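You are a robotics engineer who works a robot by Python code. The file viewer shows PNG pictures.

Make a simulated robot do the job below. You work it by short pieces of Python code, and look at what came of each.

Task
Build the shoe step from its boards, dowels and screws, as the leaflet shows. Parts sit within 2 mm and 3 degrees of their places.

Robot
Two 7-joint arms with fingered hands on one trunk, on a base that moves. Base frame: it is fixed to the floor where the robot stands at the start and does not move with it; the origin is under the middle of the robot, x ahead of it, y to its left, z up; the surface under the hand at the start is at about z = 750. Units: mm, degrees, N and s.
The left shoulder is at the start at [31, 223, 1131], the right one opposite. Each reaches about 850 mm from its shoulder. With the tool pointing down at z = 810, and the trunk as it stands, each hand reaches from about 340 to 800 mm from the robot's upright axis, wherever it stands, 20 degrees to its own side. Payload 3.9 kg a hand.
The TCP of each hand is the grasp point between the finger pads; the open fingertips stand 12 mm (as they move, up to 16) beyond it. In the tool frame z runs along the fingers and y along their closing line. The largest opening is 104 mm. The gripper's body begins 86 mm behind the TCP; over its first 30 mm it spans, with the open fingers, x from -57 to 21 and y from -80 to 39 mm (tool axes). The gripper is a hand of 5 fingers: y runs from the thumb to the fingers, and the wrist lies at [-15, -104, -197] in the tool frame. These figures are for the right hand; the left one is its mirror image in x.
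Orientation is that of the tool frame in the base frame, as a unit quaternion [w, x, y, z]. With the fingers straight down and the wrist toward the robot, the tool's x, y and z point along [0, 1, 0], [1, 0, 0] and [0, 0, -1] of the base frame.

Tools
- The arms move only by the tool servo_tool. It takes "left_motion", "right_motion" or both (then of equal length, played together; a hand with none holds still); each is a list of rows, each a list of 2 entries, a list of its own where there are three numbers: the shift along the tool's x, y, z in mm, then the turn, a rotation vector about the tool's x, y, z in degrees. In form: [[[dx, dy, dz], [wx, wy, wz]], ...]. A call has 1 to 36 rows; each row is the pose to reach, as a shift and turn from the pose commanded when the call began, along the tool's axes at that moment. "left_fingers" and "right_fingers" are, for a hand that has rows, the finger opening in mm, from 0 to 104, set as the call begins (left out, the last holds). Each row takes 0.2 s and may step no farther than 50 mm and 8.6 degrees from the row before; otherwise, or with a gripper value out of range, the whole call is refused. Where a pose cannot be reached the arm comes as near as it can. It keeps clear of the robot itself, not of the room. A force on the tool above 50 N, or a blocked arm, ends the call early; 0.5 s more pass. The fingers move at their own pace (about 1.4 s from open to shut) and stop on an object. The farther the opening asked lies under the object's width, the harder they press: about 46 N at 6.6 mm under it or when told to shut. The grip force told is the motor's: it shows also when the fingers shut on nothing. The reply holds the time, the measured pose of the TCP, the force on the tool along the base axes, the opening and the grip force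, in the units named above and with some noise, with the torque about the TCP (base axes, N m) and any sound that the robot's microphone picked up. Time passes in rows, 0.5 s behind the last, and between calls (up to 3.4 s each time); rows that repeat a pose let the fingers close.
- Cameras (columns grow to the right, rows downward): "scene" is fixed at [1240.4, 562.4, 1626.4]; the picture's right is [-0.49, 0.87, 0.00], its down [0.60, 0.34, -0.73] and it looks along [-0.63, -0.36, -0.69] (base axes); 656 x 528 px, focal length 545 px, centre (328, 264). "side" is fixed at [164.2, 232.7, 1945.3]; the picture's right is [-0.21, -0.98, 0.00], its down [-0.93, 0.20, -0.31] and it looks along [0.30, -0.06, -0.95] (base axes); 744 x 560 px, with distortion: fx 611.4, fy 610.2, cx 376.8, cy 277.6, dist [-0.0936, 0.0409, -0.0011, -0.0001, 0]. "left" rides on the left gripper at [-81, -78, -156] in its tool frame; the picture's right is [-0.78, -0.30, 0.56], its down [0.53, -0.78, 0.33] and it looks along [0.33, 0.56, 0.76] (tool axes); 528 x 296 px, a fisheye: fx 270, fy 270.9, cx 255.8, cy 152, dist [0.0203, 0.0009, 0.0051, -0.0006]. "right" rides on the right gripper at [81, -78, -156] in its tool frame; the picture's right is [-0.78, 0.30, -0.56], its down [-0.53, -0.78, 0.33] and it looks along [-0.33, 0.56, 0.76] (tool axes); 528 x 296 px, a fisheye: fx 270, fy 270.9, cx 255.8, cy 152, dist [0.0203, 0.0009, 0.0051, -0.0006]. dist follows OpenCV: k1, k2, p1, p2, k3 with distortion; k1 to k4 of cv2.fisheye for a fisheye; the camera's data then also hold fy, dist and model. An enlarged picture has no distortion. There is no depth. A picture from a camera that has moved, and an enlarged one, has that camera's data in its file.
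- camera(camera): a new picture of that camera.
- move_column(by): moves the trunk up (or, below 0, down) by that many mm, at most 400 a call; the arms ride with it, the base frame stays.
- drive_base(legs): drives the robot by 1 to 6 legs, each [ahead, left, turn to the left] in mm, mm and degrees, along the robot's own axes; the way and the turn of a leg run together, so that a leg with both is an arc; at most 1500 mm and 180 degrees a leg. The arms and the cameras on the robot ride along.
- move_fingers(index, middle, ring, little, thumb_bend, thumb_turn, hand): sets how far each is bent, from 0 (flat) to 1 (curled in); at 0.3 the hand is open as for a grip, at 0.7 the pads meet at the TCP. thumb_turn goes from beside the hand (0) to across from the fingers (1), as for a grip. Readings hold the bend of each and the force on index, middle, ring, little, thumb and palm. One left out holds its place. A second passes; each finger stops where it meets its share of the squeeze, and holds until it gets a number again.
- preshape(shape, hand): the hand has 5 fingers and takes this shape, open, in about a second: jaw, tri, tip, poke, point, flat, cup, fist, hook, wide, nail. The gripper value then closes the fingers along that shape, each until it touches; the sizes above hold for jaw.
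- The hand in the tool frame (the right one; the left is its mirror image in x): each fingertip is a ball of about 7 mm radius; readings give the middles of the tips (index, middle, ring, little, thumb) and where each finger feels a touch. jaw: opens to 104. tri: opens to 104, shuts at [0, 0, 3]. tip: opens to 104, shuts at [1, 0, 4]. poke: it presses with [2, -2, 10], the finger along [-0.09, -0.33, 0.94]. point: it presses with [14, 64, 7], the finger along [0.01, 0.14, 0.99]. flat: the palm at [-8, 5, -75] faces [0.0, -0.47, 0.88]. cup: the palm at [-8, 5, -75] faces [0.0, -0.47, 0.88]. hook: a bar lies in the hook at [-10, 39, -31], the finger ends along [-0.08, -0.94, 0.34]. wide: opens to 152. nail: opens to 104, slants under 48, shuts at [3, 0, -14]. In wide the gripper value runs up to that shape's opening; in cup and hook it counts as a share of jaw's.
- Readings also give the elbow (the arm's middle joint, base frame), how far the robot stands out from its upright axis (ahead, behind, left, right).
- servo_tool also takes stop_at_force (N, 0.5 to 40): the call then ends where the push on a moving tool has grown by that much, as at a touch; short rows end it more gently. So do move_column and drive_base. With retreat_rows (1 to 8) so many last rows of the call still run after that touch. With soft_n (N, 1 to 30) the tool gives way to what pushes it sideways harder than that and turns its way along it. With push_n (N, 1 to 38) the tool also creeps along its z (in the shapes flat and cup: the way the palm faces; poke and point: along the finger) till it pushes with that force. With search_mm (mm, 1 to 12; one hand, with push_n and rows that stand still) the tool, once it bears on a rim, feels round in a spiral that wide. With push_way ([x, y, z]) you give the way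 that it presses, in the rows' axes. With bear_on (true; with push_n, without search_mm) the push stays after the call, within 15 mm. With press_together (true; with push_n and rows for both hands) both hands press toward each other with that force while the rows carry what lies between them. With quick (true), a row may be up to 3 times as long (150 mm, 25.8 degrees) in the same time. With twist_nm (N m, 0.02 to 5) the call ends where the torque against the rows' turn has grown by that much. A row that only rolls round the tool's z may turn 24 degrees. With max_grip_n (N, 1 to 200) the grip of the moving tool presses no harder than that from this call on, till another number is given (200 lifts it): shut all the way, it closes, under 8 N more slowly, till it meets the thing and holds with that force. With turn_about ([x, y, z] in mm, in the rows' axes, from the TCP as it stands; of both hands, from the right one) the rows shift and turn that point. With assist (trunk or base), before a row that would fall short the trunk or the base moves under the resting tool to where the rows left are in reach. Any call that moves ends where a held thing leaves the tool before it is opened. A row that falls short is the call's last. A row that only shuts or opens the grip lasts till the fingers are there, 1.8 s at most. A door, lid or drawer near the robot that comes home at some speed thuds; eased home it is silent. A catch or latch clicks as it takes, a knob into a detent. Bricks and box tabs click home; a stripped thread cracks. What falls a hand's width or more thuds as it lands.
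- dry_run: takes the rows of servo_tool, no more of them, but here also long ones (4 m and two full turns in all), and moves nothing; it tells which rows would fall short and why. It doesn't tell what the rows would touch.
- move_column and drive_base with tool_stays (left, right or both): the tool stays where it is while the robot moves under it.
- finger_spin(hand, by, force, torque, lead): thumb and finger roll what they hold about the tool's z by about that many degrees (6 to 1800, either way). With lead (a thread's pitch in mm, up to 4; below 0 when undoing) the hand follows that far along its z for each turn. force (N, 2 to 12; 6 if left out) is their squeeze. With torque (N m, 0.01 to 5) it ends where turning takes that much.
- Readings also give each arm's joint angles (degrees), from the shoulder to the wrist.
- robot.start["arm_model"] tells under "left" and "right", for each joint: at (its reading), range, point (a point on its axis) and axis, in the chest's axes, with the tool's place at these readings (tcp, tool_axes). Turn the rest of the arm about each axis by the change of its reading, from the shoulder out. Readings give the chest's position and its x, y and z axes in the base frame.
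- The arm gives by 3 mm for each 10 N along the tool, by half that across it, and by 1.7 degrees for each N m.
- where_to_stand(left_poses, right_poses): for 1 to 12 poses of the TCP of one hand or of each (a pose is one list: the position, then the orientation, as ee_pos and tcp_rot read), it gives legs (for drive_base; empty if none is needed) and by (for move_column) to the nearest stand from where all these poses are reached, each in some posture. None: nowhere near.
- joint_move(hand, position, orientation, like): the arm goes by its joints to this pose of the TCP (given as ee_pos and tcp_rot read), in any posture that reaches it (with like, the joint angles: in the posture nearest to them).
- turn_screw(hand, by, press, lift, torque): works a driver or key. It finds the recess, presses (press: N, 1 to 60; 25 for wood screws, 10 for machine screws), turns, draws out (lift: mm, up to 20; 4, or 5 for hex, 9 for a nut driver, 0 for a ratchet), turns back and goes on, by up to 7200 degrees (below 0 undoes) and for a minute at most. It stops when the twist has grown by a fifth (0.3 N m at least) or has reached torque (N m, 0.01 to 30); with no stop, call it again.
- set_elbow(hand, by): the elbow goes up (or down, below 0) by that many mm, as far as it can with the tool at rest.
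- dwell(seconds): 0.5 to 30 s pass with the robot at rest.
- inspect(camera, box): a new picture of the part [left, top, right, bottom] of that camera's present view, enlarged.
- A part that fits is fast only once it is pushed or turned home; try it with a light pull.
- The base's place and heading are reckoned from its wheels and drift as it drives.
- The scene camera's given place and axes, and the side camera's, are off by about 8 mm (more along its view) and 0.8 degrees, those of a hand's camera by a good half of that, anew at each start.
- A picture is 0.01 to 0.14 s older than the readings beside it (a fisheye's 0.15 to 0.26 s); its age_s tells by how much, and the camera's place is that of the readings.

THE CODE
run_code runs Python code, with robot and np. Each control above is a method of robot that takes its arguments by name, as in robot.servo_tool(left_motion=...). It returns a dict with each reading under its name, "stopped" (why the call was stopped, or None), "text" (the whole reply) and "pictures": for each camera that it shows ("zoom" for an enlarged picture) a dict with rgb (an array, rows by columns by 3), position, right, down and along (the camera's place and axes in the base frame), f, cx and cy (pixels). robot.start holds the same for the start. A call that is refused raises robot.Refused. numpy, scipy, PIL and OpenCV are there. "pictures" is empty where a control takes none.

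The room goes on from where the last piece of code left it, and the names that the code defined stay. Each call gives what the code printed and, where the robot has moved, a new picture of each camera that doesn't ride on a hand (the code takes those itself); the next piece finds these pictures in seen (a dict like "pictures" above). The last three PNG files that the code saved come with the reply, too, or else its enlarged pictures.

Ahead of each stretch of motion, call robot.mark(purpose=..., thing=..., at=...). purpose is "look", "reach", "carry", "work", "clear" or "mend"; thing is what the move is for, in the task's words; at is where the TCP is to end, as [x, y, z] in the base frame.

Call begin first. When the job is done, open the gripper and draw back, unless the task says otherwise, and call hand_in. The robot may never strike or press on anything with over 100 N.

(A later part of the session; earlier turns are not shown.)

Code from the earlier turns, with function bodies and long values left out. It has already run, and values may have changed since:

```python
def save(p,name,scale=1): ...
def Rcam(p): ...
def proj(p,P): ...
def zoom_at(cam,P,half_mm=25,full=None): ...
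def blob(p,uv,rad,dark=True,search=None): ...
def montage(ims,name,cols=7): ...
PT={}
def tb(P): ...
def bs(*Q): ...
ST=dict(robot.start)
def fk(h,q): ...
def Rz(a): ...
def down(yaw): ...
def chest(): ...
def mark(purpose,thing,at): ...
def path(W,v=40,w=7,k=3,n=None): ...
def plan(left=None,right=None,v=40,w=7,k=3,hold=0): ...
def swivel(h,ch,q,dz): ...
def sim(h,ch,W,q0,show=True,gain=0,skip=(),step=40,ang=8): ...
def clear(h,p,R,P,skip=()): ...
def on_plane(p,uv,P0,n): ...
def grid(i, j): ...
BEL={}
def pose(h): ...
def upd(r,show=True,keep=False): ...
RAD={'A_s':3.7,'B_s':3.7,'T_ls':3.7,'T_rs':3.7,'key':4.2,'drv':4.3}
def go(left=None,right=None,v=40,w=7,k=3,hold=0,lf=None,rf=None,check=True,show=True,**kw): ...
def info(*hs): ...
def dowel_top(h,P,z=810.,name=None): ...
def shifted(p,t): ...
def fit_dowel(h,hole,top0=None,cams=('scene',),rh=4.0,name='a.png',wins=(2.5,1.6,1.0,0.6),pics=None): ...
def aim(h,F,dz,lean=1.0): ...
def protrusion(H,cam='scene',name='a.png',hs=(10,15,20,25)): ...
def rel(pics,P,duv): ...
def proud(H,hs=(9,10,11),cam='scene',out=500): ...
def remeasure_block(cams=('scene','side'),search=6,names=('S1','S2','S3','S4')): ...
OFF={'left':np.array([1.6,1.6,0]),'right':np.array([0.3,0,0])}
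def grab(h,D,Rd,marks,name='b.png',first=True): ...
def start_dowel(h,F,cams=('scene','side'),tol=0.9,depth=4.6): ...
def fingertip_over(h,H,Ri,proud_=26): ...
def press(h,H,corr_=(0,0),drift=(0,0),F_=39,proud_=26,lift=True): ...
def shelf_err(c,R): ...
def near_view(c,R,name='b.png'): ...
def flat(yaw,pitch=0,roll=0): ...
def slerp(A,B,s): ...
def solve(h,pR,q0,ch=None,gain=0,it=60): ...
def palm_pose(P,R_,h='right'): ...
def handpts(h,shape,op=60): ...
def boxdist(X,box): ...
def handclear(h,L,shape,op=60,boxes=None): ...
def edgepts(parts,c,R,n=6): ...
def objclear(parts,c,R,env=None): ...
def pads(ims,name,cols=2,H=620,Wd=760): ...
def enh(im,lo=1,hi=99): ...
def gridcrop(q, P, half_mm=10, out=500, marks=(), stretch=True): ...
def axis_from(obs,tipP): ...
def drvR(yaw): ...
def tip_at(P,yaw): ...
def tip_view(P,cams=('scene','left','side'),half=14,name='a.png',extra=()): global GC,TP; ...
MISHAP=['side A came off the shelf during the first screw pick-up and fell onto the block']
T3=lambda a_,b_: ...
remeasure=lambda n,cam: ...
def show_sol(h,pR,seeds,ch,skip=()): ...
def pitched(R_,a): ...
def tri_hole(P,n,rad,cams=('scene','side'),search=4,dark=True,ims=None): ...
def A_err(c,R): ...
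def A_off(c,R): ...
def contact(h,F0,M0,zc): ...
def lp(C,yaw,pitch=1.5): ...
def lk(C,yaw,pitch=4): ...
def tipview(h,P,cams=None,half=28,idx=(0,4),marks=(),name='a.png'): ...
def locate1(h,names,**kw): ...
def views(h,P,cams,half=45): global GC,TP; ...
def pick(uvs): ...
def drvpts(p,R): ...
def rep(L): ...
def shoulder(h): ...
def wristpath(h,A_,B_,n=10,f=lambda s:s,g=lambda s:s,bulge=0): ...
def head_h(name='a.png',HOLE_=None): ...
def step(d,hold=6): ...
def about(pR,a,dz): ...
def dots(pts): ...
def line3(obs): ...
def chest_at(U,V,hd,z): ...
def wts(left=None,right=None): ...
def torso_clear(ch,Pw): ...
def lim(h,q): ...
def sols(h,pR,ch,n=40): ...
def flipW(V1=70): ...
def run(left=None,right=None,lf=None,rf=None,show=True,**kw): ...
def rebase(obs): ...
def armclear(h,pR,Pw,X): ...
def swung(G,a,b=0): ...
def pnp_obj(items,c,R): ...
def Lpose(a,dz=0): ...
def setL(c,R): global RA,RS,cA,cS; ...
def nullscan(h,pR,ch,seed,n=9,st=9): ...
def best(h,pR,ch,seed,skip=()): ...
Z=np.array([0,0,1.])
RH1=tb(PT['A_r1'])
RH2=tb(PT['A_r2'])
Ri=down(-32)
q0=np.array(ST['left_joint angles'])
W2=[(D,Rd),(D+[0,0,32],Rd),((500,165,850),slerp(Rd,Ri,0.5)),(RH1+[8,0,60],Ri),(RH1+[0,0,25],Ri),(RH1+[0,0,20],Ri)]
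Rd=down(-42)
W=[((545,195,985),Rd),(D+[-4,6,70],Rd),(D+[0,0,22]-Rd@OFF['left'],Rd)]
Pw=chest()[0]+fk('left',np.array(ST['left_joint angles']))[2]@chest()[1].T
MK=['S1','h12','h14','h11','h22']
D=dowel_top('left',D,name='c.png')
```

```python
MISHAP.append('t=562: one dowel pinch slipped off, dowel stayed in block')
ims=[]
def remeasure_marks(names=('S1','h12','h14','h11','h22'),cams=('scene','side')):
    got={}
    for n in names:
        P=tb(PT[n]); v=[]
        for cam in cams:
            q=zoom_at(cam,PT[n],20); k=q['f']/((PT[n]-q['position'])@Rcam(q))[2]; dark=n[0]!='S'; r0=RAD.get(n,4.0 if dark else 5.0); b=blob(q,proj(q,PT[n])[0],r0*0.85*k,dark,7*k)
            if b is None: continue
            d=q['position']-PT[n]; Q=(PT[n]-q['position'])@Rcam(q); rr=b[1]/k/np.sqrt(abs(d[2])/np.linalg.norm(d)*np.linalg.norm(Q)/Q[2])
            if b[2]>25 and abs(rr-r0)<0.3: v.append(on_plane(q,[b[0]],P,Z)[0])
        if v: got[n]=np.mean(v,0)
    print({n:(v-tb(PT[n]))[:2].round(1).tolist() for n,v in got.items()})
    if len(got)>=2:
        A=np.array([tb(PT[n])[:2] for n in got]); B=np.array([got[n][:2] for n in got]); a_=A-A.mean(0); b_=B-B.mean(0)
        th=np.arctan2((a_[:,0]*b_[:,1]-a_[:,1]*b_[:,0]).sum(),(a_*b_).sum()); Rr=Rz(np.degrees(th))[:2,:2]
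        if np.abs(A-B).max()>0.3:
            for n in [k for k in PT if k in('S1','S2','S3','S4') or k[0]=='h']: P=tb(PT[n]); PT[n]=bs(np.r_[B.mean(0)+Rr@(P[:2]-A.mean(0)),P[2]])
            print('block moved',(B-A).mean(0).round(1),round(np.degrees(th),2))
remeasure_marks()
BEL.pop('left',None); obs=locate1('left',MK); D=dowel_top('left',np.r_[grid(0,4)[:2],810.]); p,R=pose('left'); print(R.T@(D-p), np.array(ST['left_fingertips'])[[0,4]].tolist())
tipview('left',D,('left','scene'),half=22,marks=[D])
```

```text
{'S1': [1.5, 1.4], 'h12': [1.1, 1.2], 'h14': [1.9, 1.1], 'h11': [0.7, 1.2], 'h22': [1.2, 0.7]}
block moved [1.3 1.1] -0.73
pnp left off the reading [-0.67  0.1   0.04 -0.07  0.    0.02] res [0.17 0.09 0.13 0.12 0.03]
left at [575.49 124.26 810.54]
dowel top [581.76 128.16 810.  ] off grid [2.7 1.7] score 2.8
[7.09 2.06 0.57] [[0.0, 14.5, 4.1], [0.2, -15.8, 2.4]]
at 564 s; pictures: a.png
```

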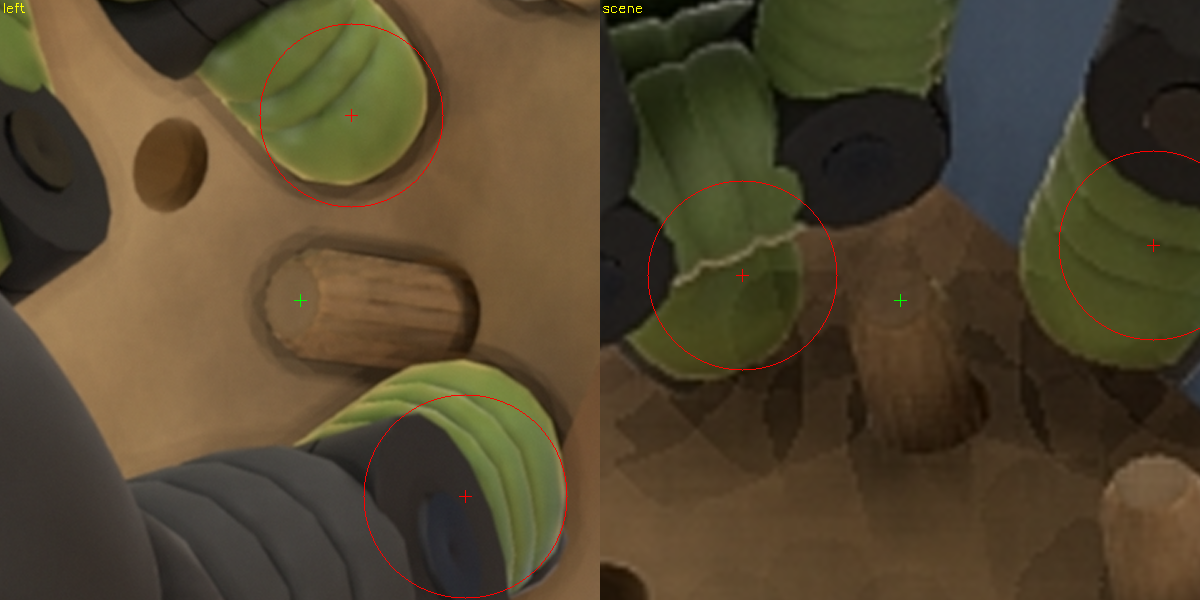

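```python
OFF['left']=np.array([0.3,0.7,0.])
def grab(h,D,Rd,marks,ij,name='b.png',first=True):
    off=OFF[h]; key='lf' if h=='left' else 'rf'; g=grid(*ij); mid=lambda D:np.r_[D[:2]-0.27*(D[:2]-g[:2]),810.]; tg=lambda D:np.r_[mid(D)[:2],809.8]-Rd@off
    go(**{h:[(tg(D)+[0,0,9],Rd),(tg(D),Rd)] if first else [(tg(D),Rd)]},v=8 if first else 3,k=2 if first else 1,hold=2,show=False)
    for i in range(4):
        BEL.pop(h,None); locate1(h,marks)
        D=dowel_top(h,D,name=name); p,R=pose(h); e=R.T@(mid(D)-p); print('dowel in hand axes',e)
        if abs(e[0]-off[0])<0.75 and abs(e[1]-off[1])<2.2 and abs(e[2])<1.7: break
        if i==3: raise RuntimeError('not centred')
        go(**{h:[(tg(D),Rd)]},v=3,k=1,hold=2,show=False)
    go(**{h:[(p+[0,0,0.01],R)]},k=1,hold=2,max_grip_n=5,**{key:0}); t=np.array(ST[h+'_fingertips']); print(t[[0,4]].tolist(),ST.get(h+'_touch'))
    ff=ST[h+'_finger forces']
    if not(ff[0]>3 and ff[4]>3 and 16.3<t[0,1]-t[4,1]<21):
        go(**{h:[(p+[0,0,0.02],R)]},k=1,**{key:16}); raise RuntimeError('no hold; opened again')
    return p,R
mark('mend','dowel',D)
p,R=grab('left',D,Rd,MK,(0,4),first=False)
tipview('left',p,('left','scene'),half=22,marks=[D])
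```

```text
pnp left off the reading [-0.17  0.17  0.23 -0.03 -0.03  0.04] res [0.11 0.05 0.05 0.06]
left at [580.14 127.62 810.33]
dowel top [582.06 127.56 810.  ] off grid [ 0.3 -0.6] score 0.5
dowel in hand axes [0.48 1.06 0.32]
t=566.5  {'left_mean force': [-0.02, 0.01, 0.16], 'right_mean force': [0.0, 0.02, -0.07]}
left p [580.1 127.6 810.3] read-p [ 0.2 -0.  -0.3] dR [-0.1 -0.  -0. ] F [-0.4  0.5 -0.1] M [ 0.02 -0.03 -0.01] gap 0.1 grip 5.0 ff [5.9, 0.1, 0.0, 0.1, 5.8, 0.0] q [88, 15, -114, 64, 74, -32, 38] elb [ 374.  450. 1131.]
[[-0.3, 7.5, 4.4], [0.0, -10.2, 4.3]] [[-1.7, 3.3, 4.5], None, None, None, [-0.4, -4.0, 3.8]]
at 567 s; pictures: scene, side, b.png, a.png
```

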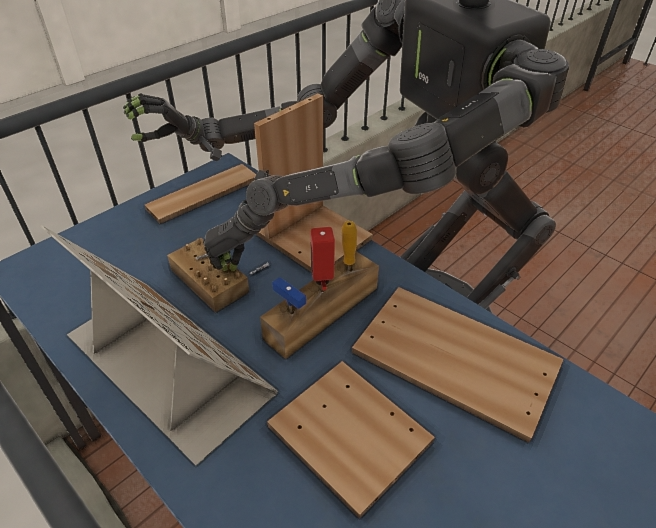

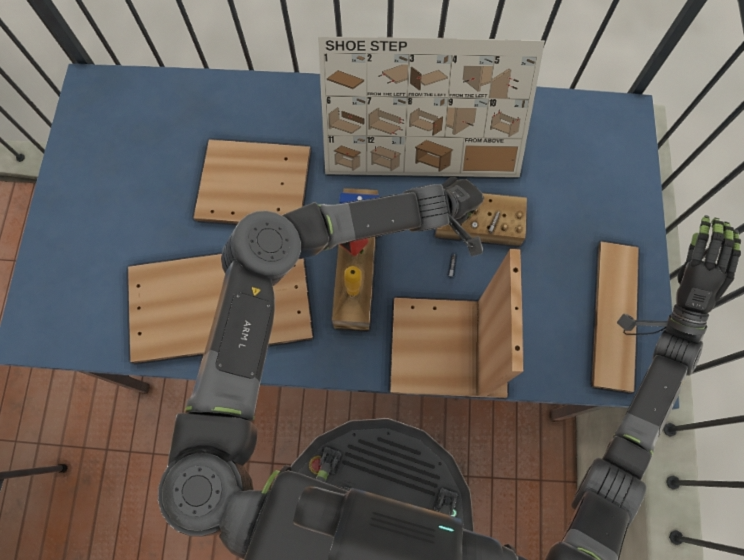

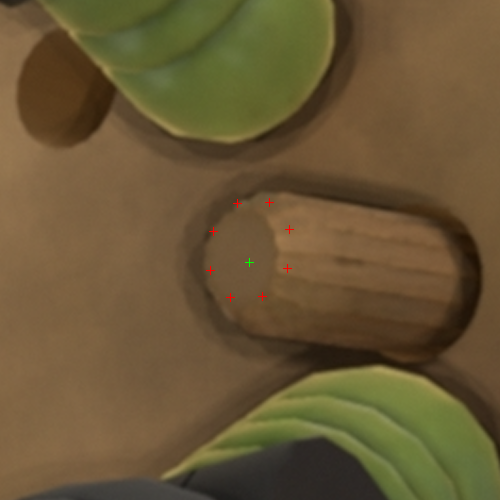

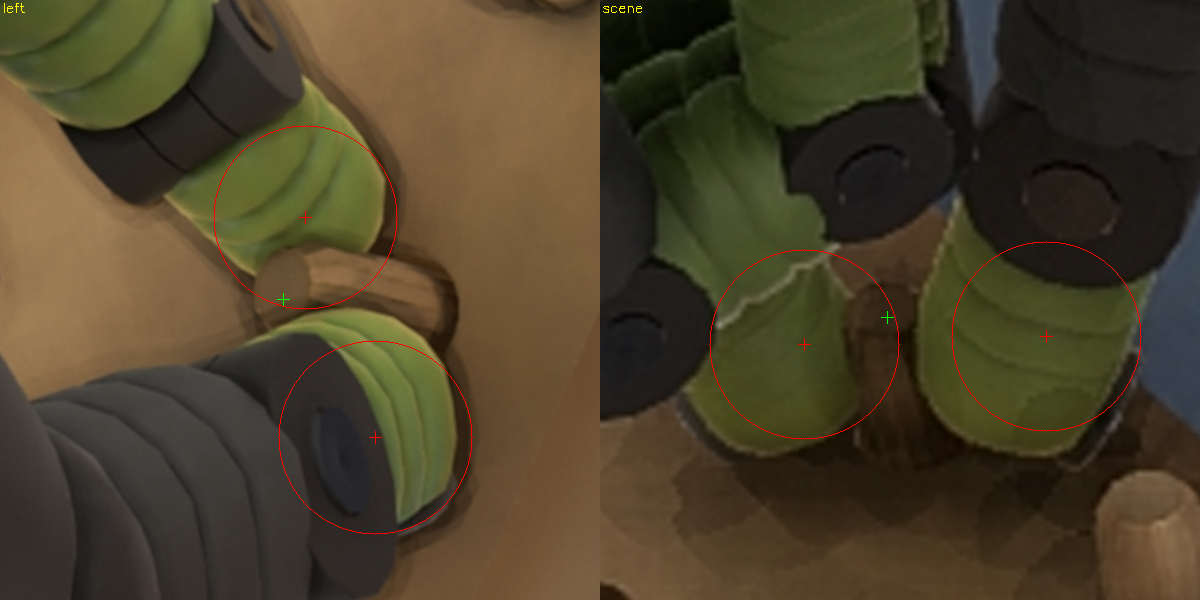

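```python
OFF['left']=np.array([0.9,0.7,0.])
p,R=pose('left'); mark('carry','dowel',RH1+[0,0,26])
L=plan(left=[(p+[1,1,24],R)],v=8,k=1)['left']; L+=path([L[-1],(p+[-12,6,42],R),((490,168,850),slerp(Rd,Ri,0.6)),(RH1+[8,0,58],Ri),(RH1+[0,0,37],Ri)],v=24,w=5,k=3)
run(left=L+[L[-1]]*2); print(ST.get('left_touch'))
F=fit_dowel('left',RH1,cams=('scene','side'))
```

```text
t=570.4  {'left_mean force': [0.08, -0.25, 0.26], 'right_mean force': [0.67, 0.21, -0.18]}
left p [411.3 169.5 800. ] read-p [0. 0. 0.] dR [0. 0. 0.] F [ 0.4 -0.6  0.2] M [-0.02  0.03  0.01] gap 0.1 grip 5.4 ff [5.7, 0.1, 0.1, 0.1, 5.7, 0.1] q [88, 25, -117, 109, 34, -59, 92] elb [ 370.  506. 1132.]
[[-1.4, 3.1, 5.1], None, None, None, [-0.4, -4.1, 3.3]]
dowel end to hole [-1.53  0.03 -4.52] lean [-3.4 -2. ] top in hand [ 1.2 -0.2 -2.3] hand off [ 0.2 -1.4 -2. ] hole [408.6 168.2 765.9] n [(43, 10), (28, 21), (7, 0)]
at 570 s; pictures: scene, side, a.png
```

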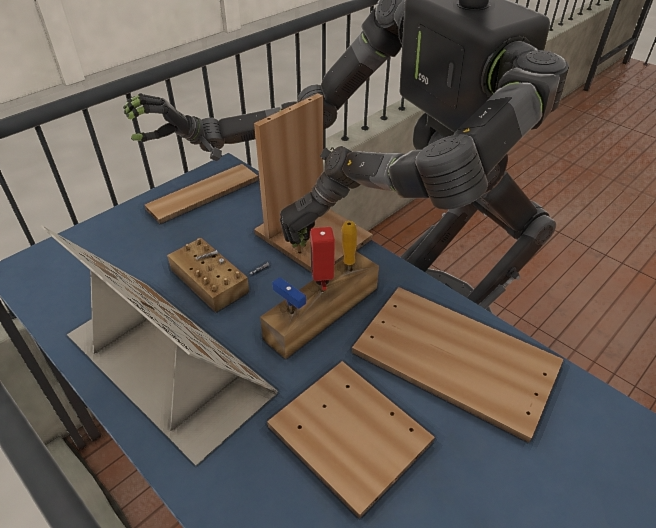

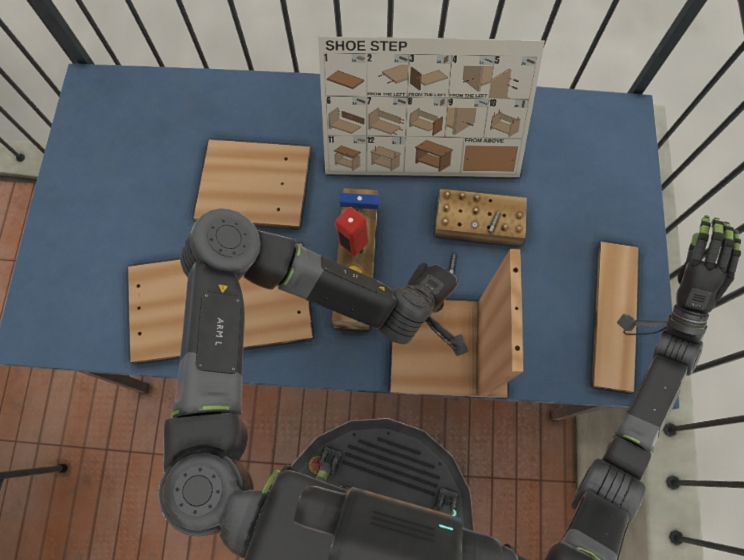

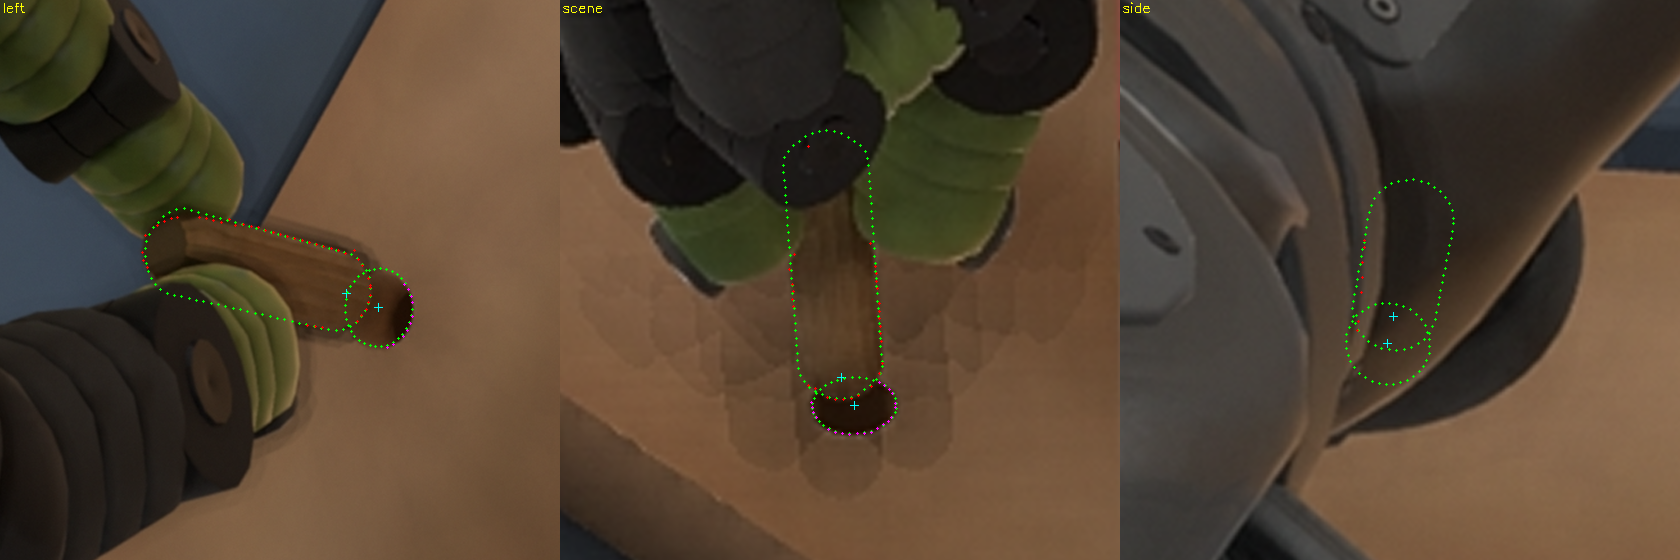

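```python
mark('work','dowel',RH1+[0,0,26])
F,ins=start_dowel('left',F,cams=('scene',))
F2=fit_dowel('left',RH1,cams=('scene',),top0=F['top']+np.r_[F['d'][:2],F['d'][2]-ins],name='b.png')
```

```text
dowel end to hole [ 1.14  0.09 -5.22] lean [-1.5 -1.2] top in hand [ 2.5  0.9 -1.2] hand off [ 0.1 -0.9 -0. ] hole [408.7 168.1 765.9] n [(37, 15), (30, 23)]
dowel end to hole [ 0.99  0.49 -4.6 ] lean [1.3 0.9] top in hand [-0.4  1.1 -0.8] hand off [ 0.6  0.3 -1.2] hole [408.8 168.1 765.9] n [(38, 13), (31, 23)]
dowel end to hole [-0.29  0.16 -3.28] lean [-1.4 -0.3] top in hand [ 1.   1.1 -0.7] hand off [ 0.2  0.5 -0.7] hole [408.8 168.1 765.9] n [(38, 12), (33, 16)]
t=574.9 STOPPED: stopped in row 5 (left hand): the force on the tool changed by as much as was asked; the commanded pose now lies on the row's line, as far along as the tool got {'stopped in row 5 (left hand)': "the force on the tool changed by as much as was asked; the commanded pose now lies on the row's line, as far along as the tool got"}
left p [409.2 167.8 792.3] read-p [-0.2 -0.5  0.7] dR [ 0. -0. -0.] F [-0.3 -0.8  0. ] M [-0.01  0.02 -0.03] gap 0.1 grip 5.0 ff [5.9, 0.0, 0.0, 0.0, 6.0, 0.0] q [87, 23, -118, 109, 30, -64, 93] elb [ 371.  494. 1124.]
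went in by 2.8 [[-0.3, 7.5, 4.4], [0.0, -10.2, 4.3]]
dowel end to hole [-1.16 -0.61  3.99] lean [ 0.9 -1.6] top in hand [ 1.9 -0.8  1. ] hand off [ 0.1  0.2 -0.3] hole [408.8 168.2 765.9] n [(32, 0), (23, 0)]
at 575 s; pictures: scene, side, a.png, b.png
```

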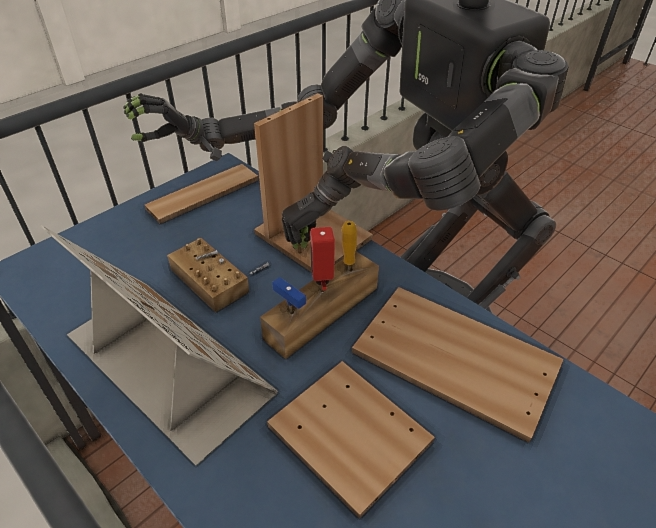

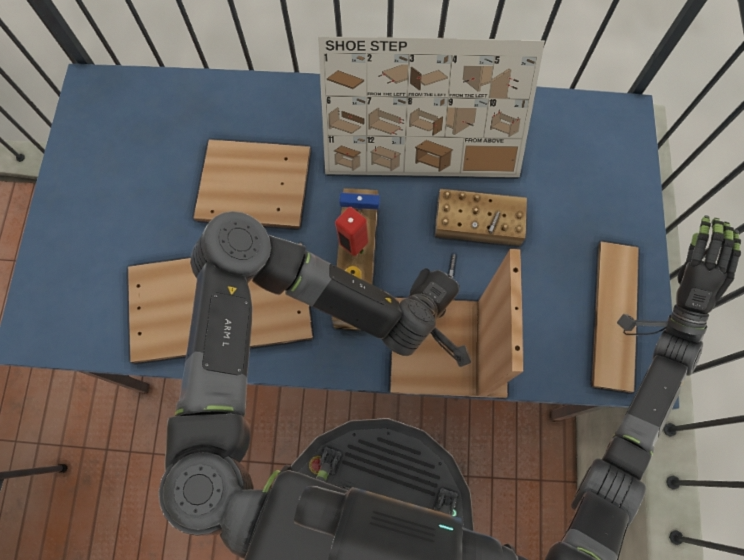

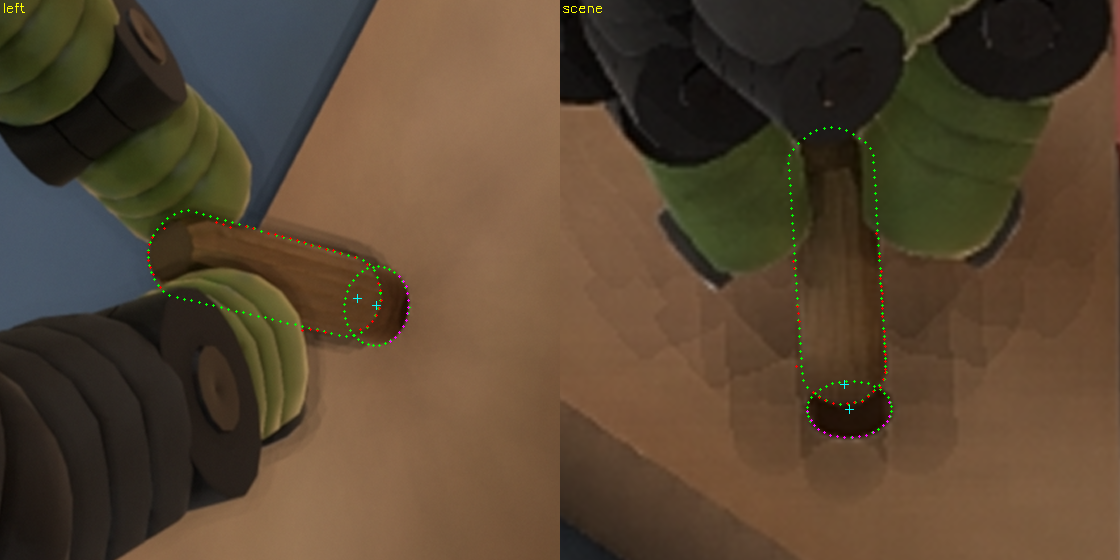

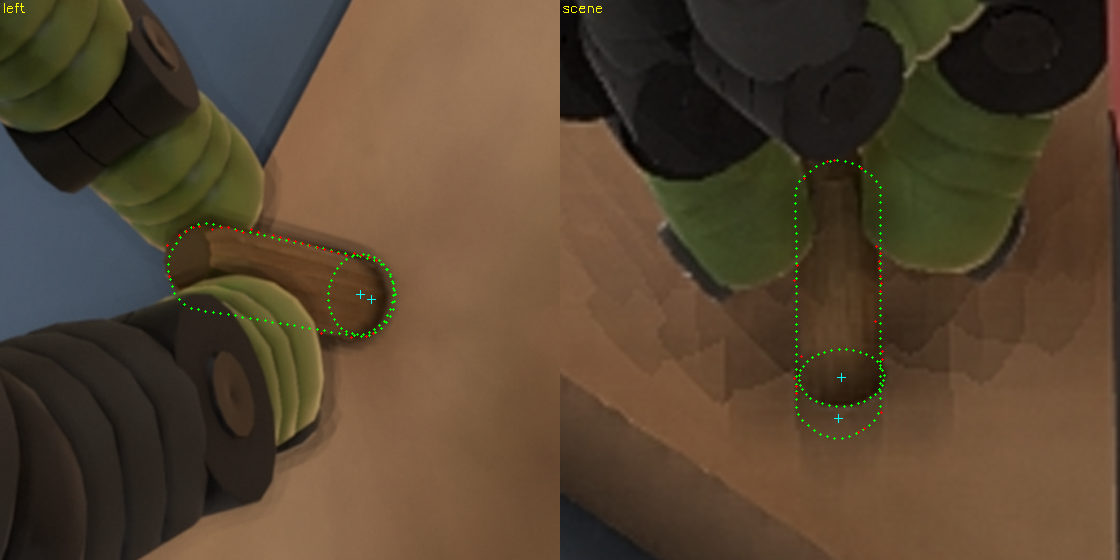

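```python
def fingertip_over(h,H,Ri,proud_=26.5,cams=('scene',)):
    key='lf' if h=='left' else 'rf'; sx=-1 if h=='left' else 1
    p,R=pose(h); C=np.r_[H[:2],H[2]+proud_]
    go(**{h:[(p+[0,0,0.01],R)]},k=1,hold=1,show=False,**{key:18})
    pp=C+[0,0,4]-Ri@np.array([TIPX[h],17.0,12.0])
    go(**{h:[(np.r_[p[:2],pp[2]+1],R),(pp+[0,0,1],Ri),(pp,Ri)]},v=10,k=2,hold=2)
    print(ST[h+'_fingertips'][0]); tipview(h,C+[0,0,2],(h,)+tuple(cams),half=22,idx=(0,),marks=[C,H])
TIPX={'left':-1.5,'right':1.5}
fingertip_over('left',RH1,Ri,27)
```

```text
t=578.3  {'left_mean force': [0.03, 0.26, -0.14], 'right_mean force': [0.1, 0.0, 0.16]}
left p [395.2 178.5 808.9] read-p [-1.2  0.1  1.7] dR [0.3 0.4 0.3] F [1.  0.6 0. ] M [-0.02  0.01  0.01] gap 19.9 grip 0.1 ff [0.0, 0.0, 0.0, 0.0, 0.1, 0.0] q [88, 27, -115, 114, 34, -62, 92] elb [ 371.  515. 1131.]
[0.1, 17.1, 4.1]
at 578 s; pictures: scene, side, a.png
```

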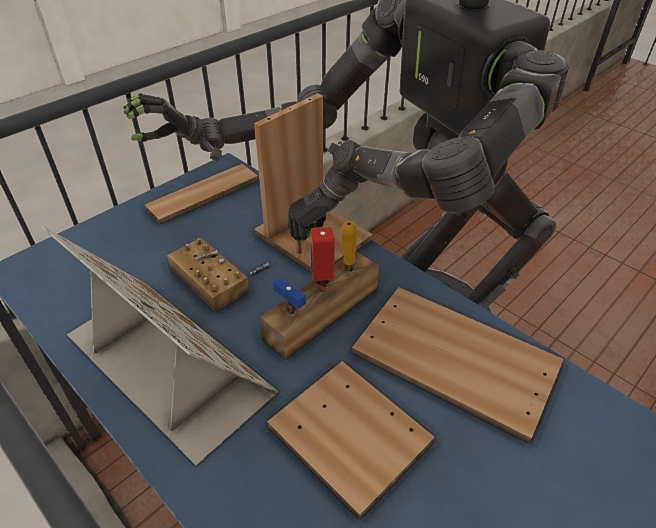

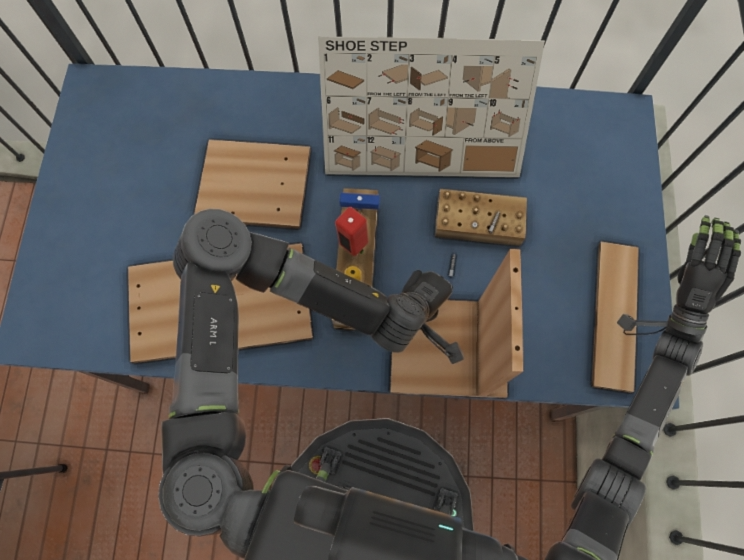

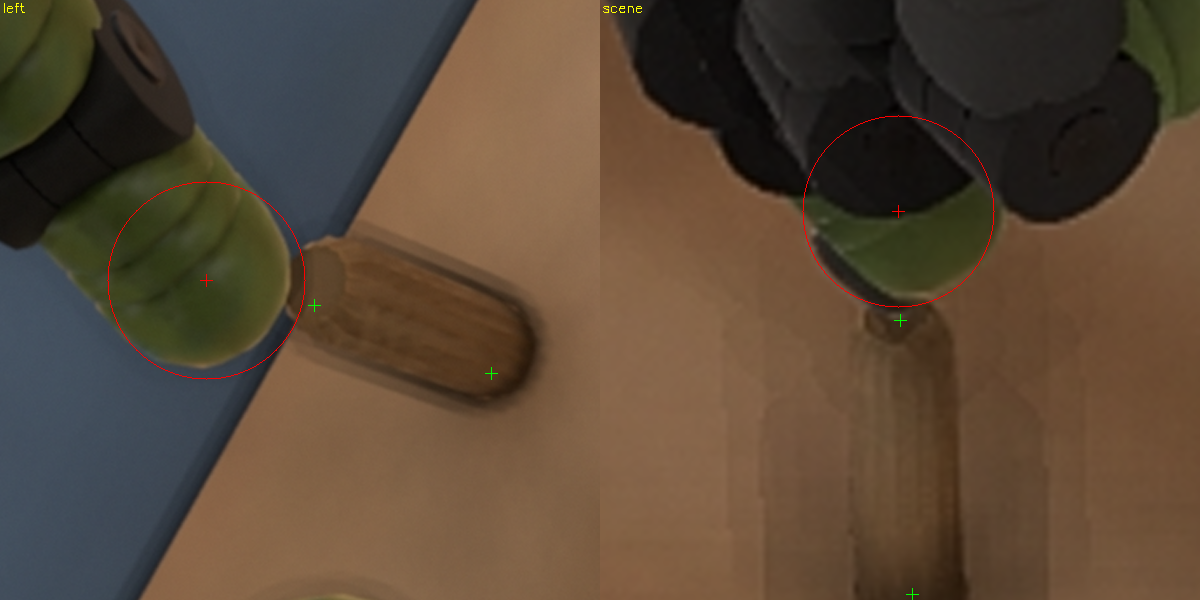

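```python
r=press('left',RH1,corr_=(Ri@np.array([-0.5,0.7,0]))[:2],F_=34,proud_=17); print(ST.get('left_touch'))
save(proud(RH1,hs=(19,20,21),out=600) if 0 else protrusion(RH1+[0,0,4],'scene',None,hs=(-4,16)),'a.png')
```

```text
t=581.2 STOPPED: stopped in row 12 (left hand): the force on the tool changed by as much as was asked; the commanded pose now lies on the row's line, as far along as the tool got {'stopped in row 12 (left hand)': "the force on the tool changed by as much as was asked; the commanded pose now lies on the row's line, as far along as the tool got"}
left p [400.8 175.2 791.4] read-p [-1.2  0.1  1.7] dR [0.3 0.4 0.3] F [-0.2 -0.3 -0.3] M [-0.03  0.   -0.01] gap 16.9 grip 0.1 ff [0.0, 0.1, 0.0, 0.1, 0.1, 0.0] q [85, 27, -116, 112, 28, -61, 94] elb [ 370.  515. 1117.]
dowel proud by about 15.2
[[-0.9, 2.4, 4.8], None, None, None, [-0.7, -5.4, 3.8]]
at 581 s; pictures: scene, side, a.png
```

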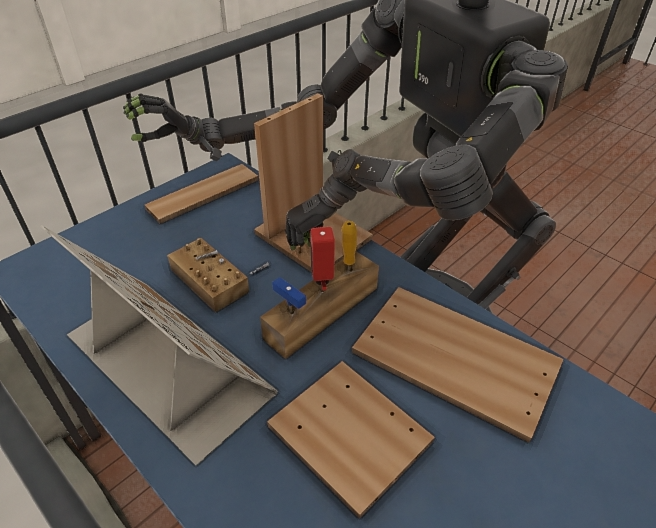

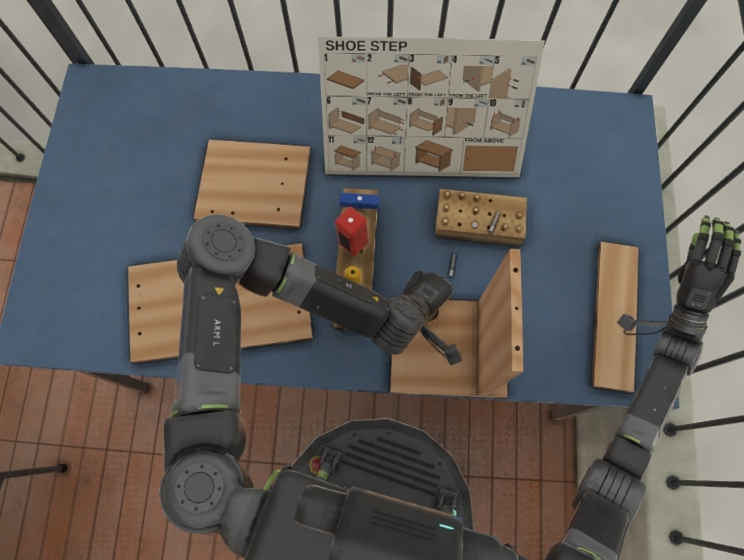

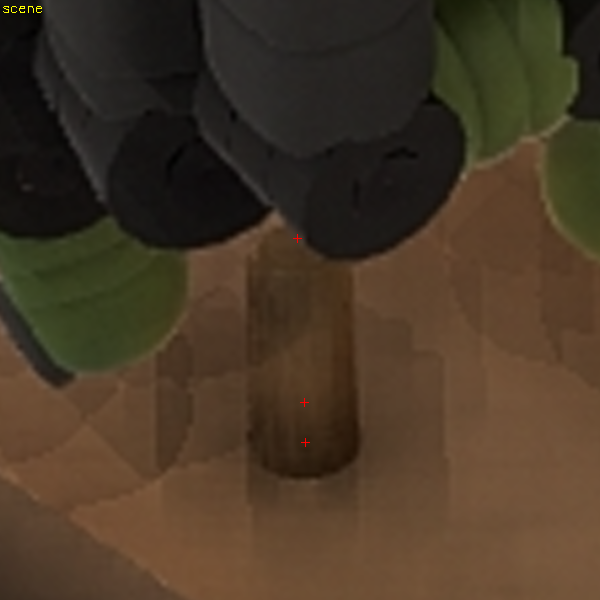

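```python
BEL.pop('left',None); p,R=pose('left'); D=np.r_[grid(0,5)[:2],810.]; Rd=down(-38); mark('reach','dowel',D)
W=[(p+[0,0,40],R),((490,172,855),slerp(Ri,Rd,0.5)),(D+[-10,3,44],Rd),(D+[0,0,22]-Rd@OFF['left'],Rd)]
q,log=sim('left',chest(),[pose('left')]+W+[(D,Rd)],np.array(ST['left_joint angles']),skip=('block',('A','hand')))
go(left=W,v=26,k=3,hold=2)
BEL.pop('left',None); obs=locate1('left',MK); D=dowel_top('left',D,name='c.png')
montage([proud(RH1+[0,0,0],hs=(19,20,21),out=600),protrusion(RH1,'scene',None,hs=(18,20,22)),protrusion(RH1,'side',None,hs=(20,))],'a.png',3)
z1=zoom_at('scene',bs([480,300,990]),130); save(z1,'b.png')
```

```text
[400. 175. 833.] [  90   28 -114  115   34  -63   92] err 0.0 elbow [ 371.  522. 1142.] clear (50, 'cam', 'shelf')
  [490. 172. 855.] [  96   28 -114   99   51  -48   72] err 0.0 elbow [ 372.  520. 1171.] clear (44, 'wrist', 'drv')
  [570. 159. 854.] [  95   22 -115   77   68  -38   50] err 0.0 elbow [ 376.  488. 1168.] clear (36, 'wrist', 'drv')
  [579. 156. 832.] [  92   20 -116   73   68  -35   48] err 0.0 elbow [ 376.  477. 1153.] clear (28, 'fore', 'drv')
  [580. 156. 810.] [  90   19 -116   70   67  -34   48] err 0.0 elbow [ 376.  472. 1139.] clear (12, 'fore', 'drv')
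t=584.4  {'left_mean force': [0.27, -0.21, -0.03], 'right_mean force': [0.15, -0.17, 0.07]}
left p [579.2 156.2 832. ] read-p [ 0.6 -1.9  2.2] dR [0.  0.2 0.1] F [-0.3 -0.6 -0.2] M [ 0.02 -0.02  0.  ] gap 17.4 grip 0.1 ff [0.0, 0.1, 0.1, 0.0, 0.0, 0.0] q [92, 20, -115, 72, 69, -36, 47] elb [ 378.  475. 1153.]
pnp left off the reading [-0.16  0.15 -0.43 -0.02  0.01  0.1 ] res [0.05 0.03 0.1  0.15 0.06]
left at [579.59 154.4  833.77]
dowel top [580.09 155.85 810.  ] off grid [-0.2 -0.6] score 4.8
at 584 s; pictures: scene, side, c.png, a.png, b.png
```

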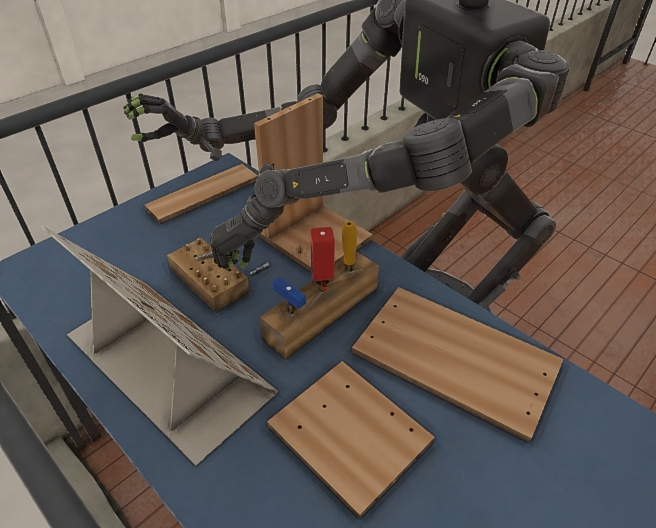

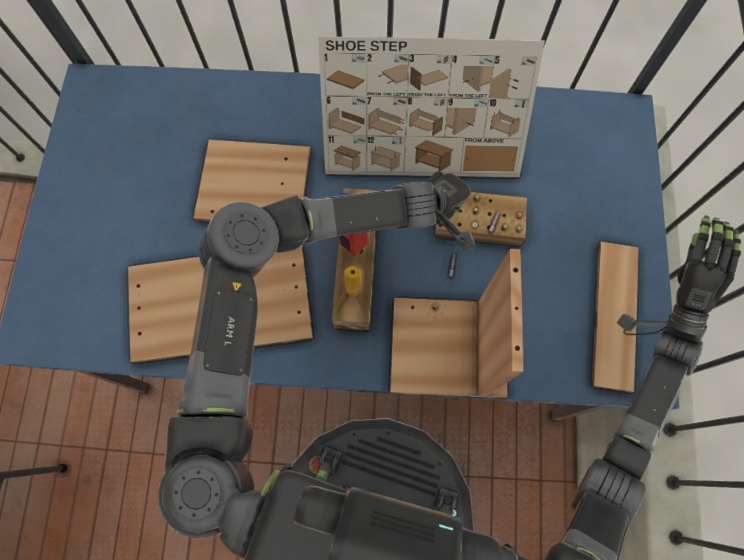

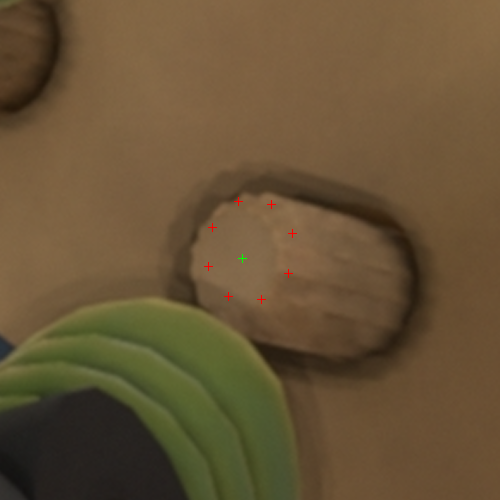

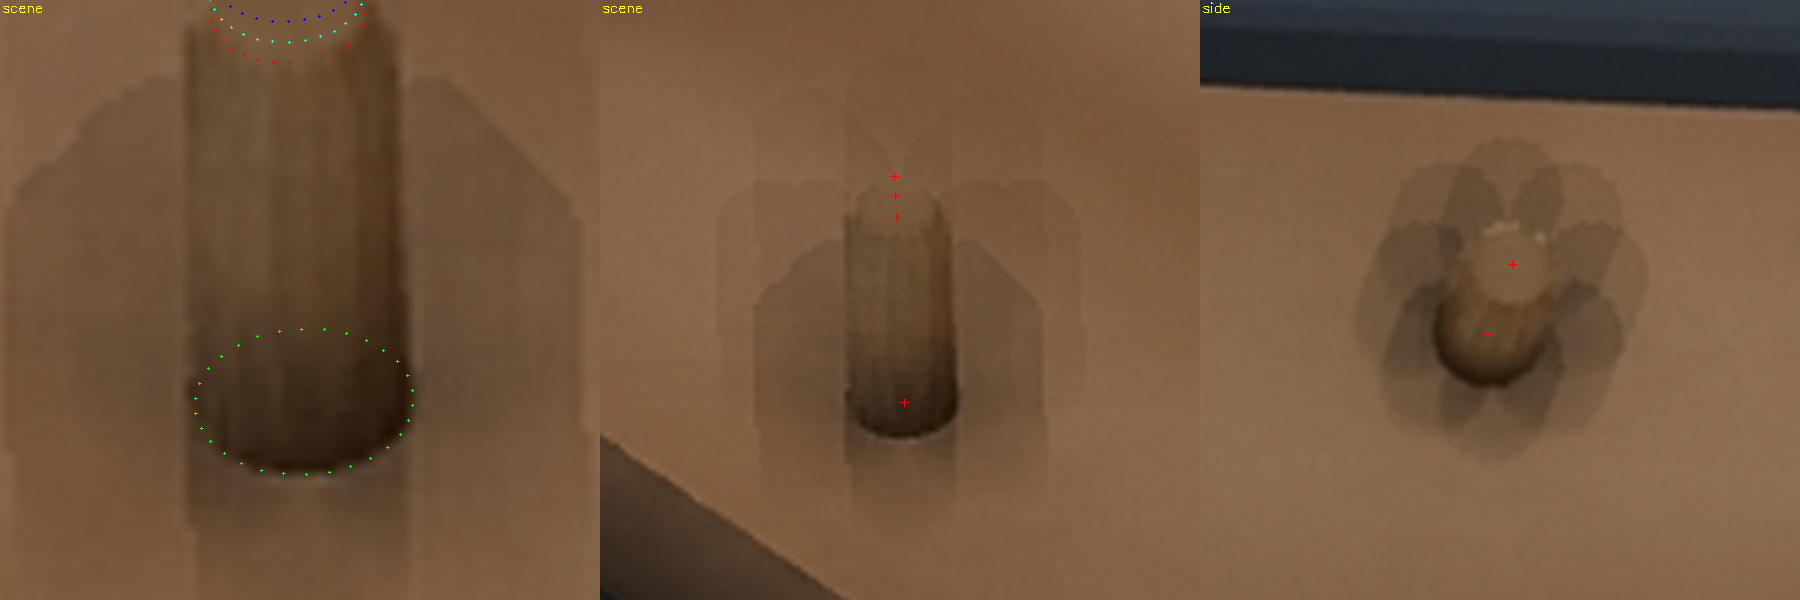

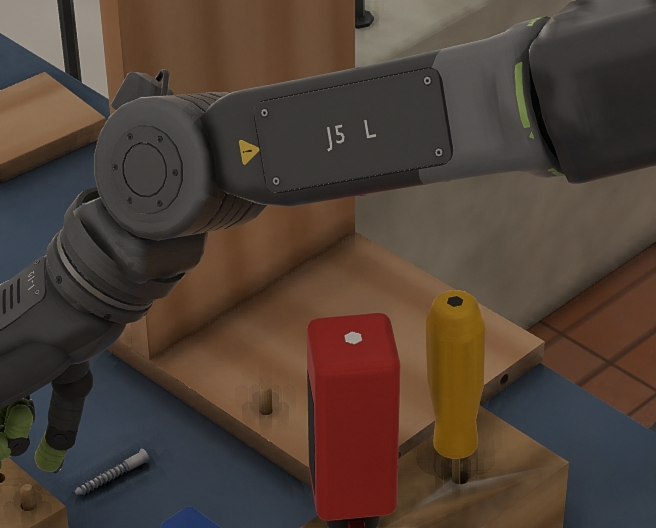

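```python
p,R=grab('left',D,Rd,MK,(0,5))
p,R=pose('left'); mark('carry','dowel',RH2+[0,0,26]); Ri=down(-26)
L=plan(left=[(p+[0,0,24],R)],v=8,k=1)['left']; L+=path([L[-1],(p+[-12,2,46],R),((490,182,858),slerp(Rd,Ri,0.6)),(RH2+[8,-4,60],Ri),(RH2+[0,0,38],Ri)],v=24,w=5,k=3)
q,log=sim('left',chest(),[pose('left')]+L+[(RH2+[-15,7,25],Ri)],np.array(ST['left_joint angles']),skip=('block',('A','hand')),show=False); print(min(l[5] for l in log[3:]),log[-1][5])
run(left=L+[L[-1]]*2); print(ST.get('left_touch'))
F=fit_dowel('left',RH2,cams=('scene','side'))
```

```text
pnp left off the reading [-0.85 -1.36  0.37 -0.01  0.    0.  ] res [0.06 0.06 0.07 0.05 0.02]
left at [579.81 157.31 808.97]
dowel top [580.49 156.65 810.  ] off grid [0.4 0.8] score 3.7
dowel in hand axes [-0.18  0.93 -1.03]
pnp left off the reading [ 0.76  0.26  0.22 -0.02  0.01  0.06] res [0.07 0.03 0.06 0.08 0.1 ]
left at [580.26 157.55 809.72]
dowel top [580.49 156.65 810.  ] off grid [0. 0.] score 3.7
dowel in hand axes [-0.64  0.73 -0.28]
pnp left off the reading [-1.94 -0.67 -0.37  0.02  0.01  0.05] res [0.12 0.05 0.02 0.06 0.08]
left at [578.7  155.92 809.73]
dowel top [580.49 156.85 810.  ] off grid [0.  0.2] score 1.4
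dowel in hand axes [ 1.73  0.85 -0.26]
pnp left off the reading [ 0.26  0.54 -0.2  -0.02  0.01  0.1 ] res [0.1  0.03 0.1  0.09 0.08]
left at [579.52 156.83 809.6 ]
dowel top [580.59 156.65 810.  ] off grid [ 0.1 -0.2] score 0.1
dowel in hand axes [ 0.42  0.93 -0.39]
t=590.3  {'left_mean force': [0.02, -0.36, -0.06], 'right_mean force': [-0.03, 0.13, 0.04]}
left p [579.5 156.8 809.6] read-p [-0.3 -0.8  0.1] dR [-0.1  0.2 -0.1] F [1.2 0.1 0.2] M [ 0.02 -0.02 -0.03] gap 2.2 grip 5.1 ff [5.3, 0.0, 0.0, 0.0, 4.8, 0.0] q [89, 20, -115, 71, 66, -34, 49] elb [ 372.  476. 1136.]
[[-1.1, 7.3, 5.2], [0.3, -10.8, 2.7]] [[-1.5, 1.9, 5.2], None, None, None, [0.0, -6.4, 3.1]]
(26, 'wrist', 'sdrv') (30, 'wrist', 'sdrv')
t=594.1  {'left_mean force': [-0.49, -0.56, 0.52], 'right_mean force': [0.01, -0.22, -0.13]}
left p [407.  213.2 804.4] read-p [0. 0. 0.] dR [0. 0. 0.] F [-1.   0.2  0.2] M [ 0.03 -0.02 -0.05] gap 2.7 grip 4.9 ff [5.0, 0.1, 0.0, 0.1, 5.1, 0.0] q [88, 31, -117, 115, 33, -63, 96] elb [ 365.  543. 1134.]
[[-0.6, 1.8, 3.8], None, None, None, [0.1, -5.7, 3.5]]
dowel end to hole [  2.88  -1.74 -15.03] lean [-0.   1.1] top in hand [ 1.5 -1.2 -1.1] hand off [-0.  -2.1  5.4] hole [409.4 211.8 765.9] n [(39, 15), (6, 5), (7, 1)]
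at 594 s; pictures: scene, side, b.png, a.png
```

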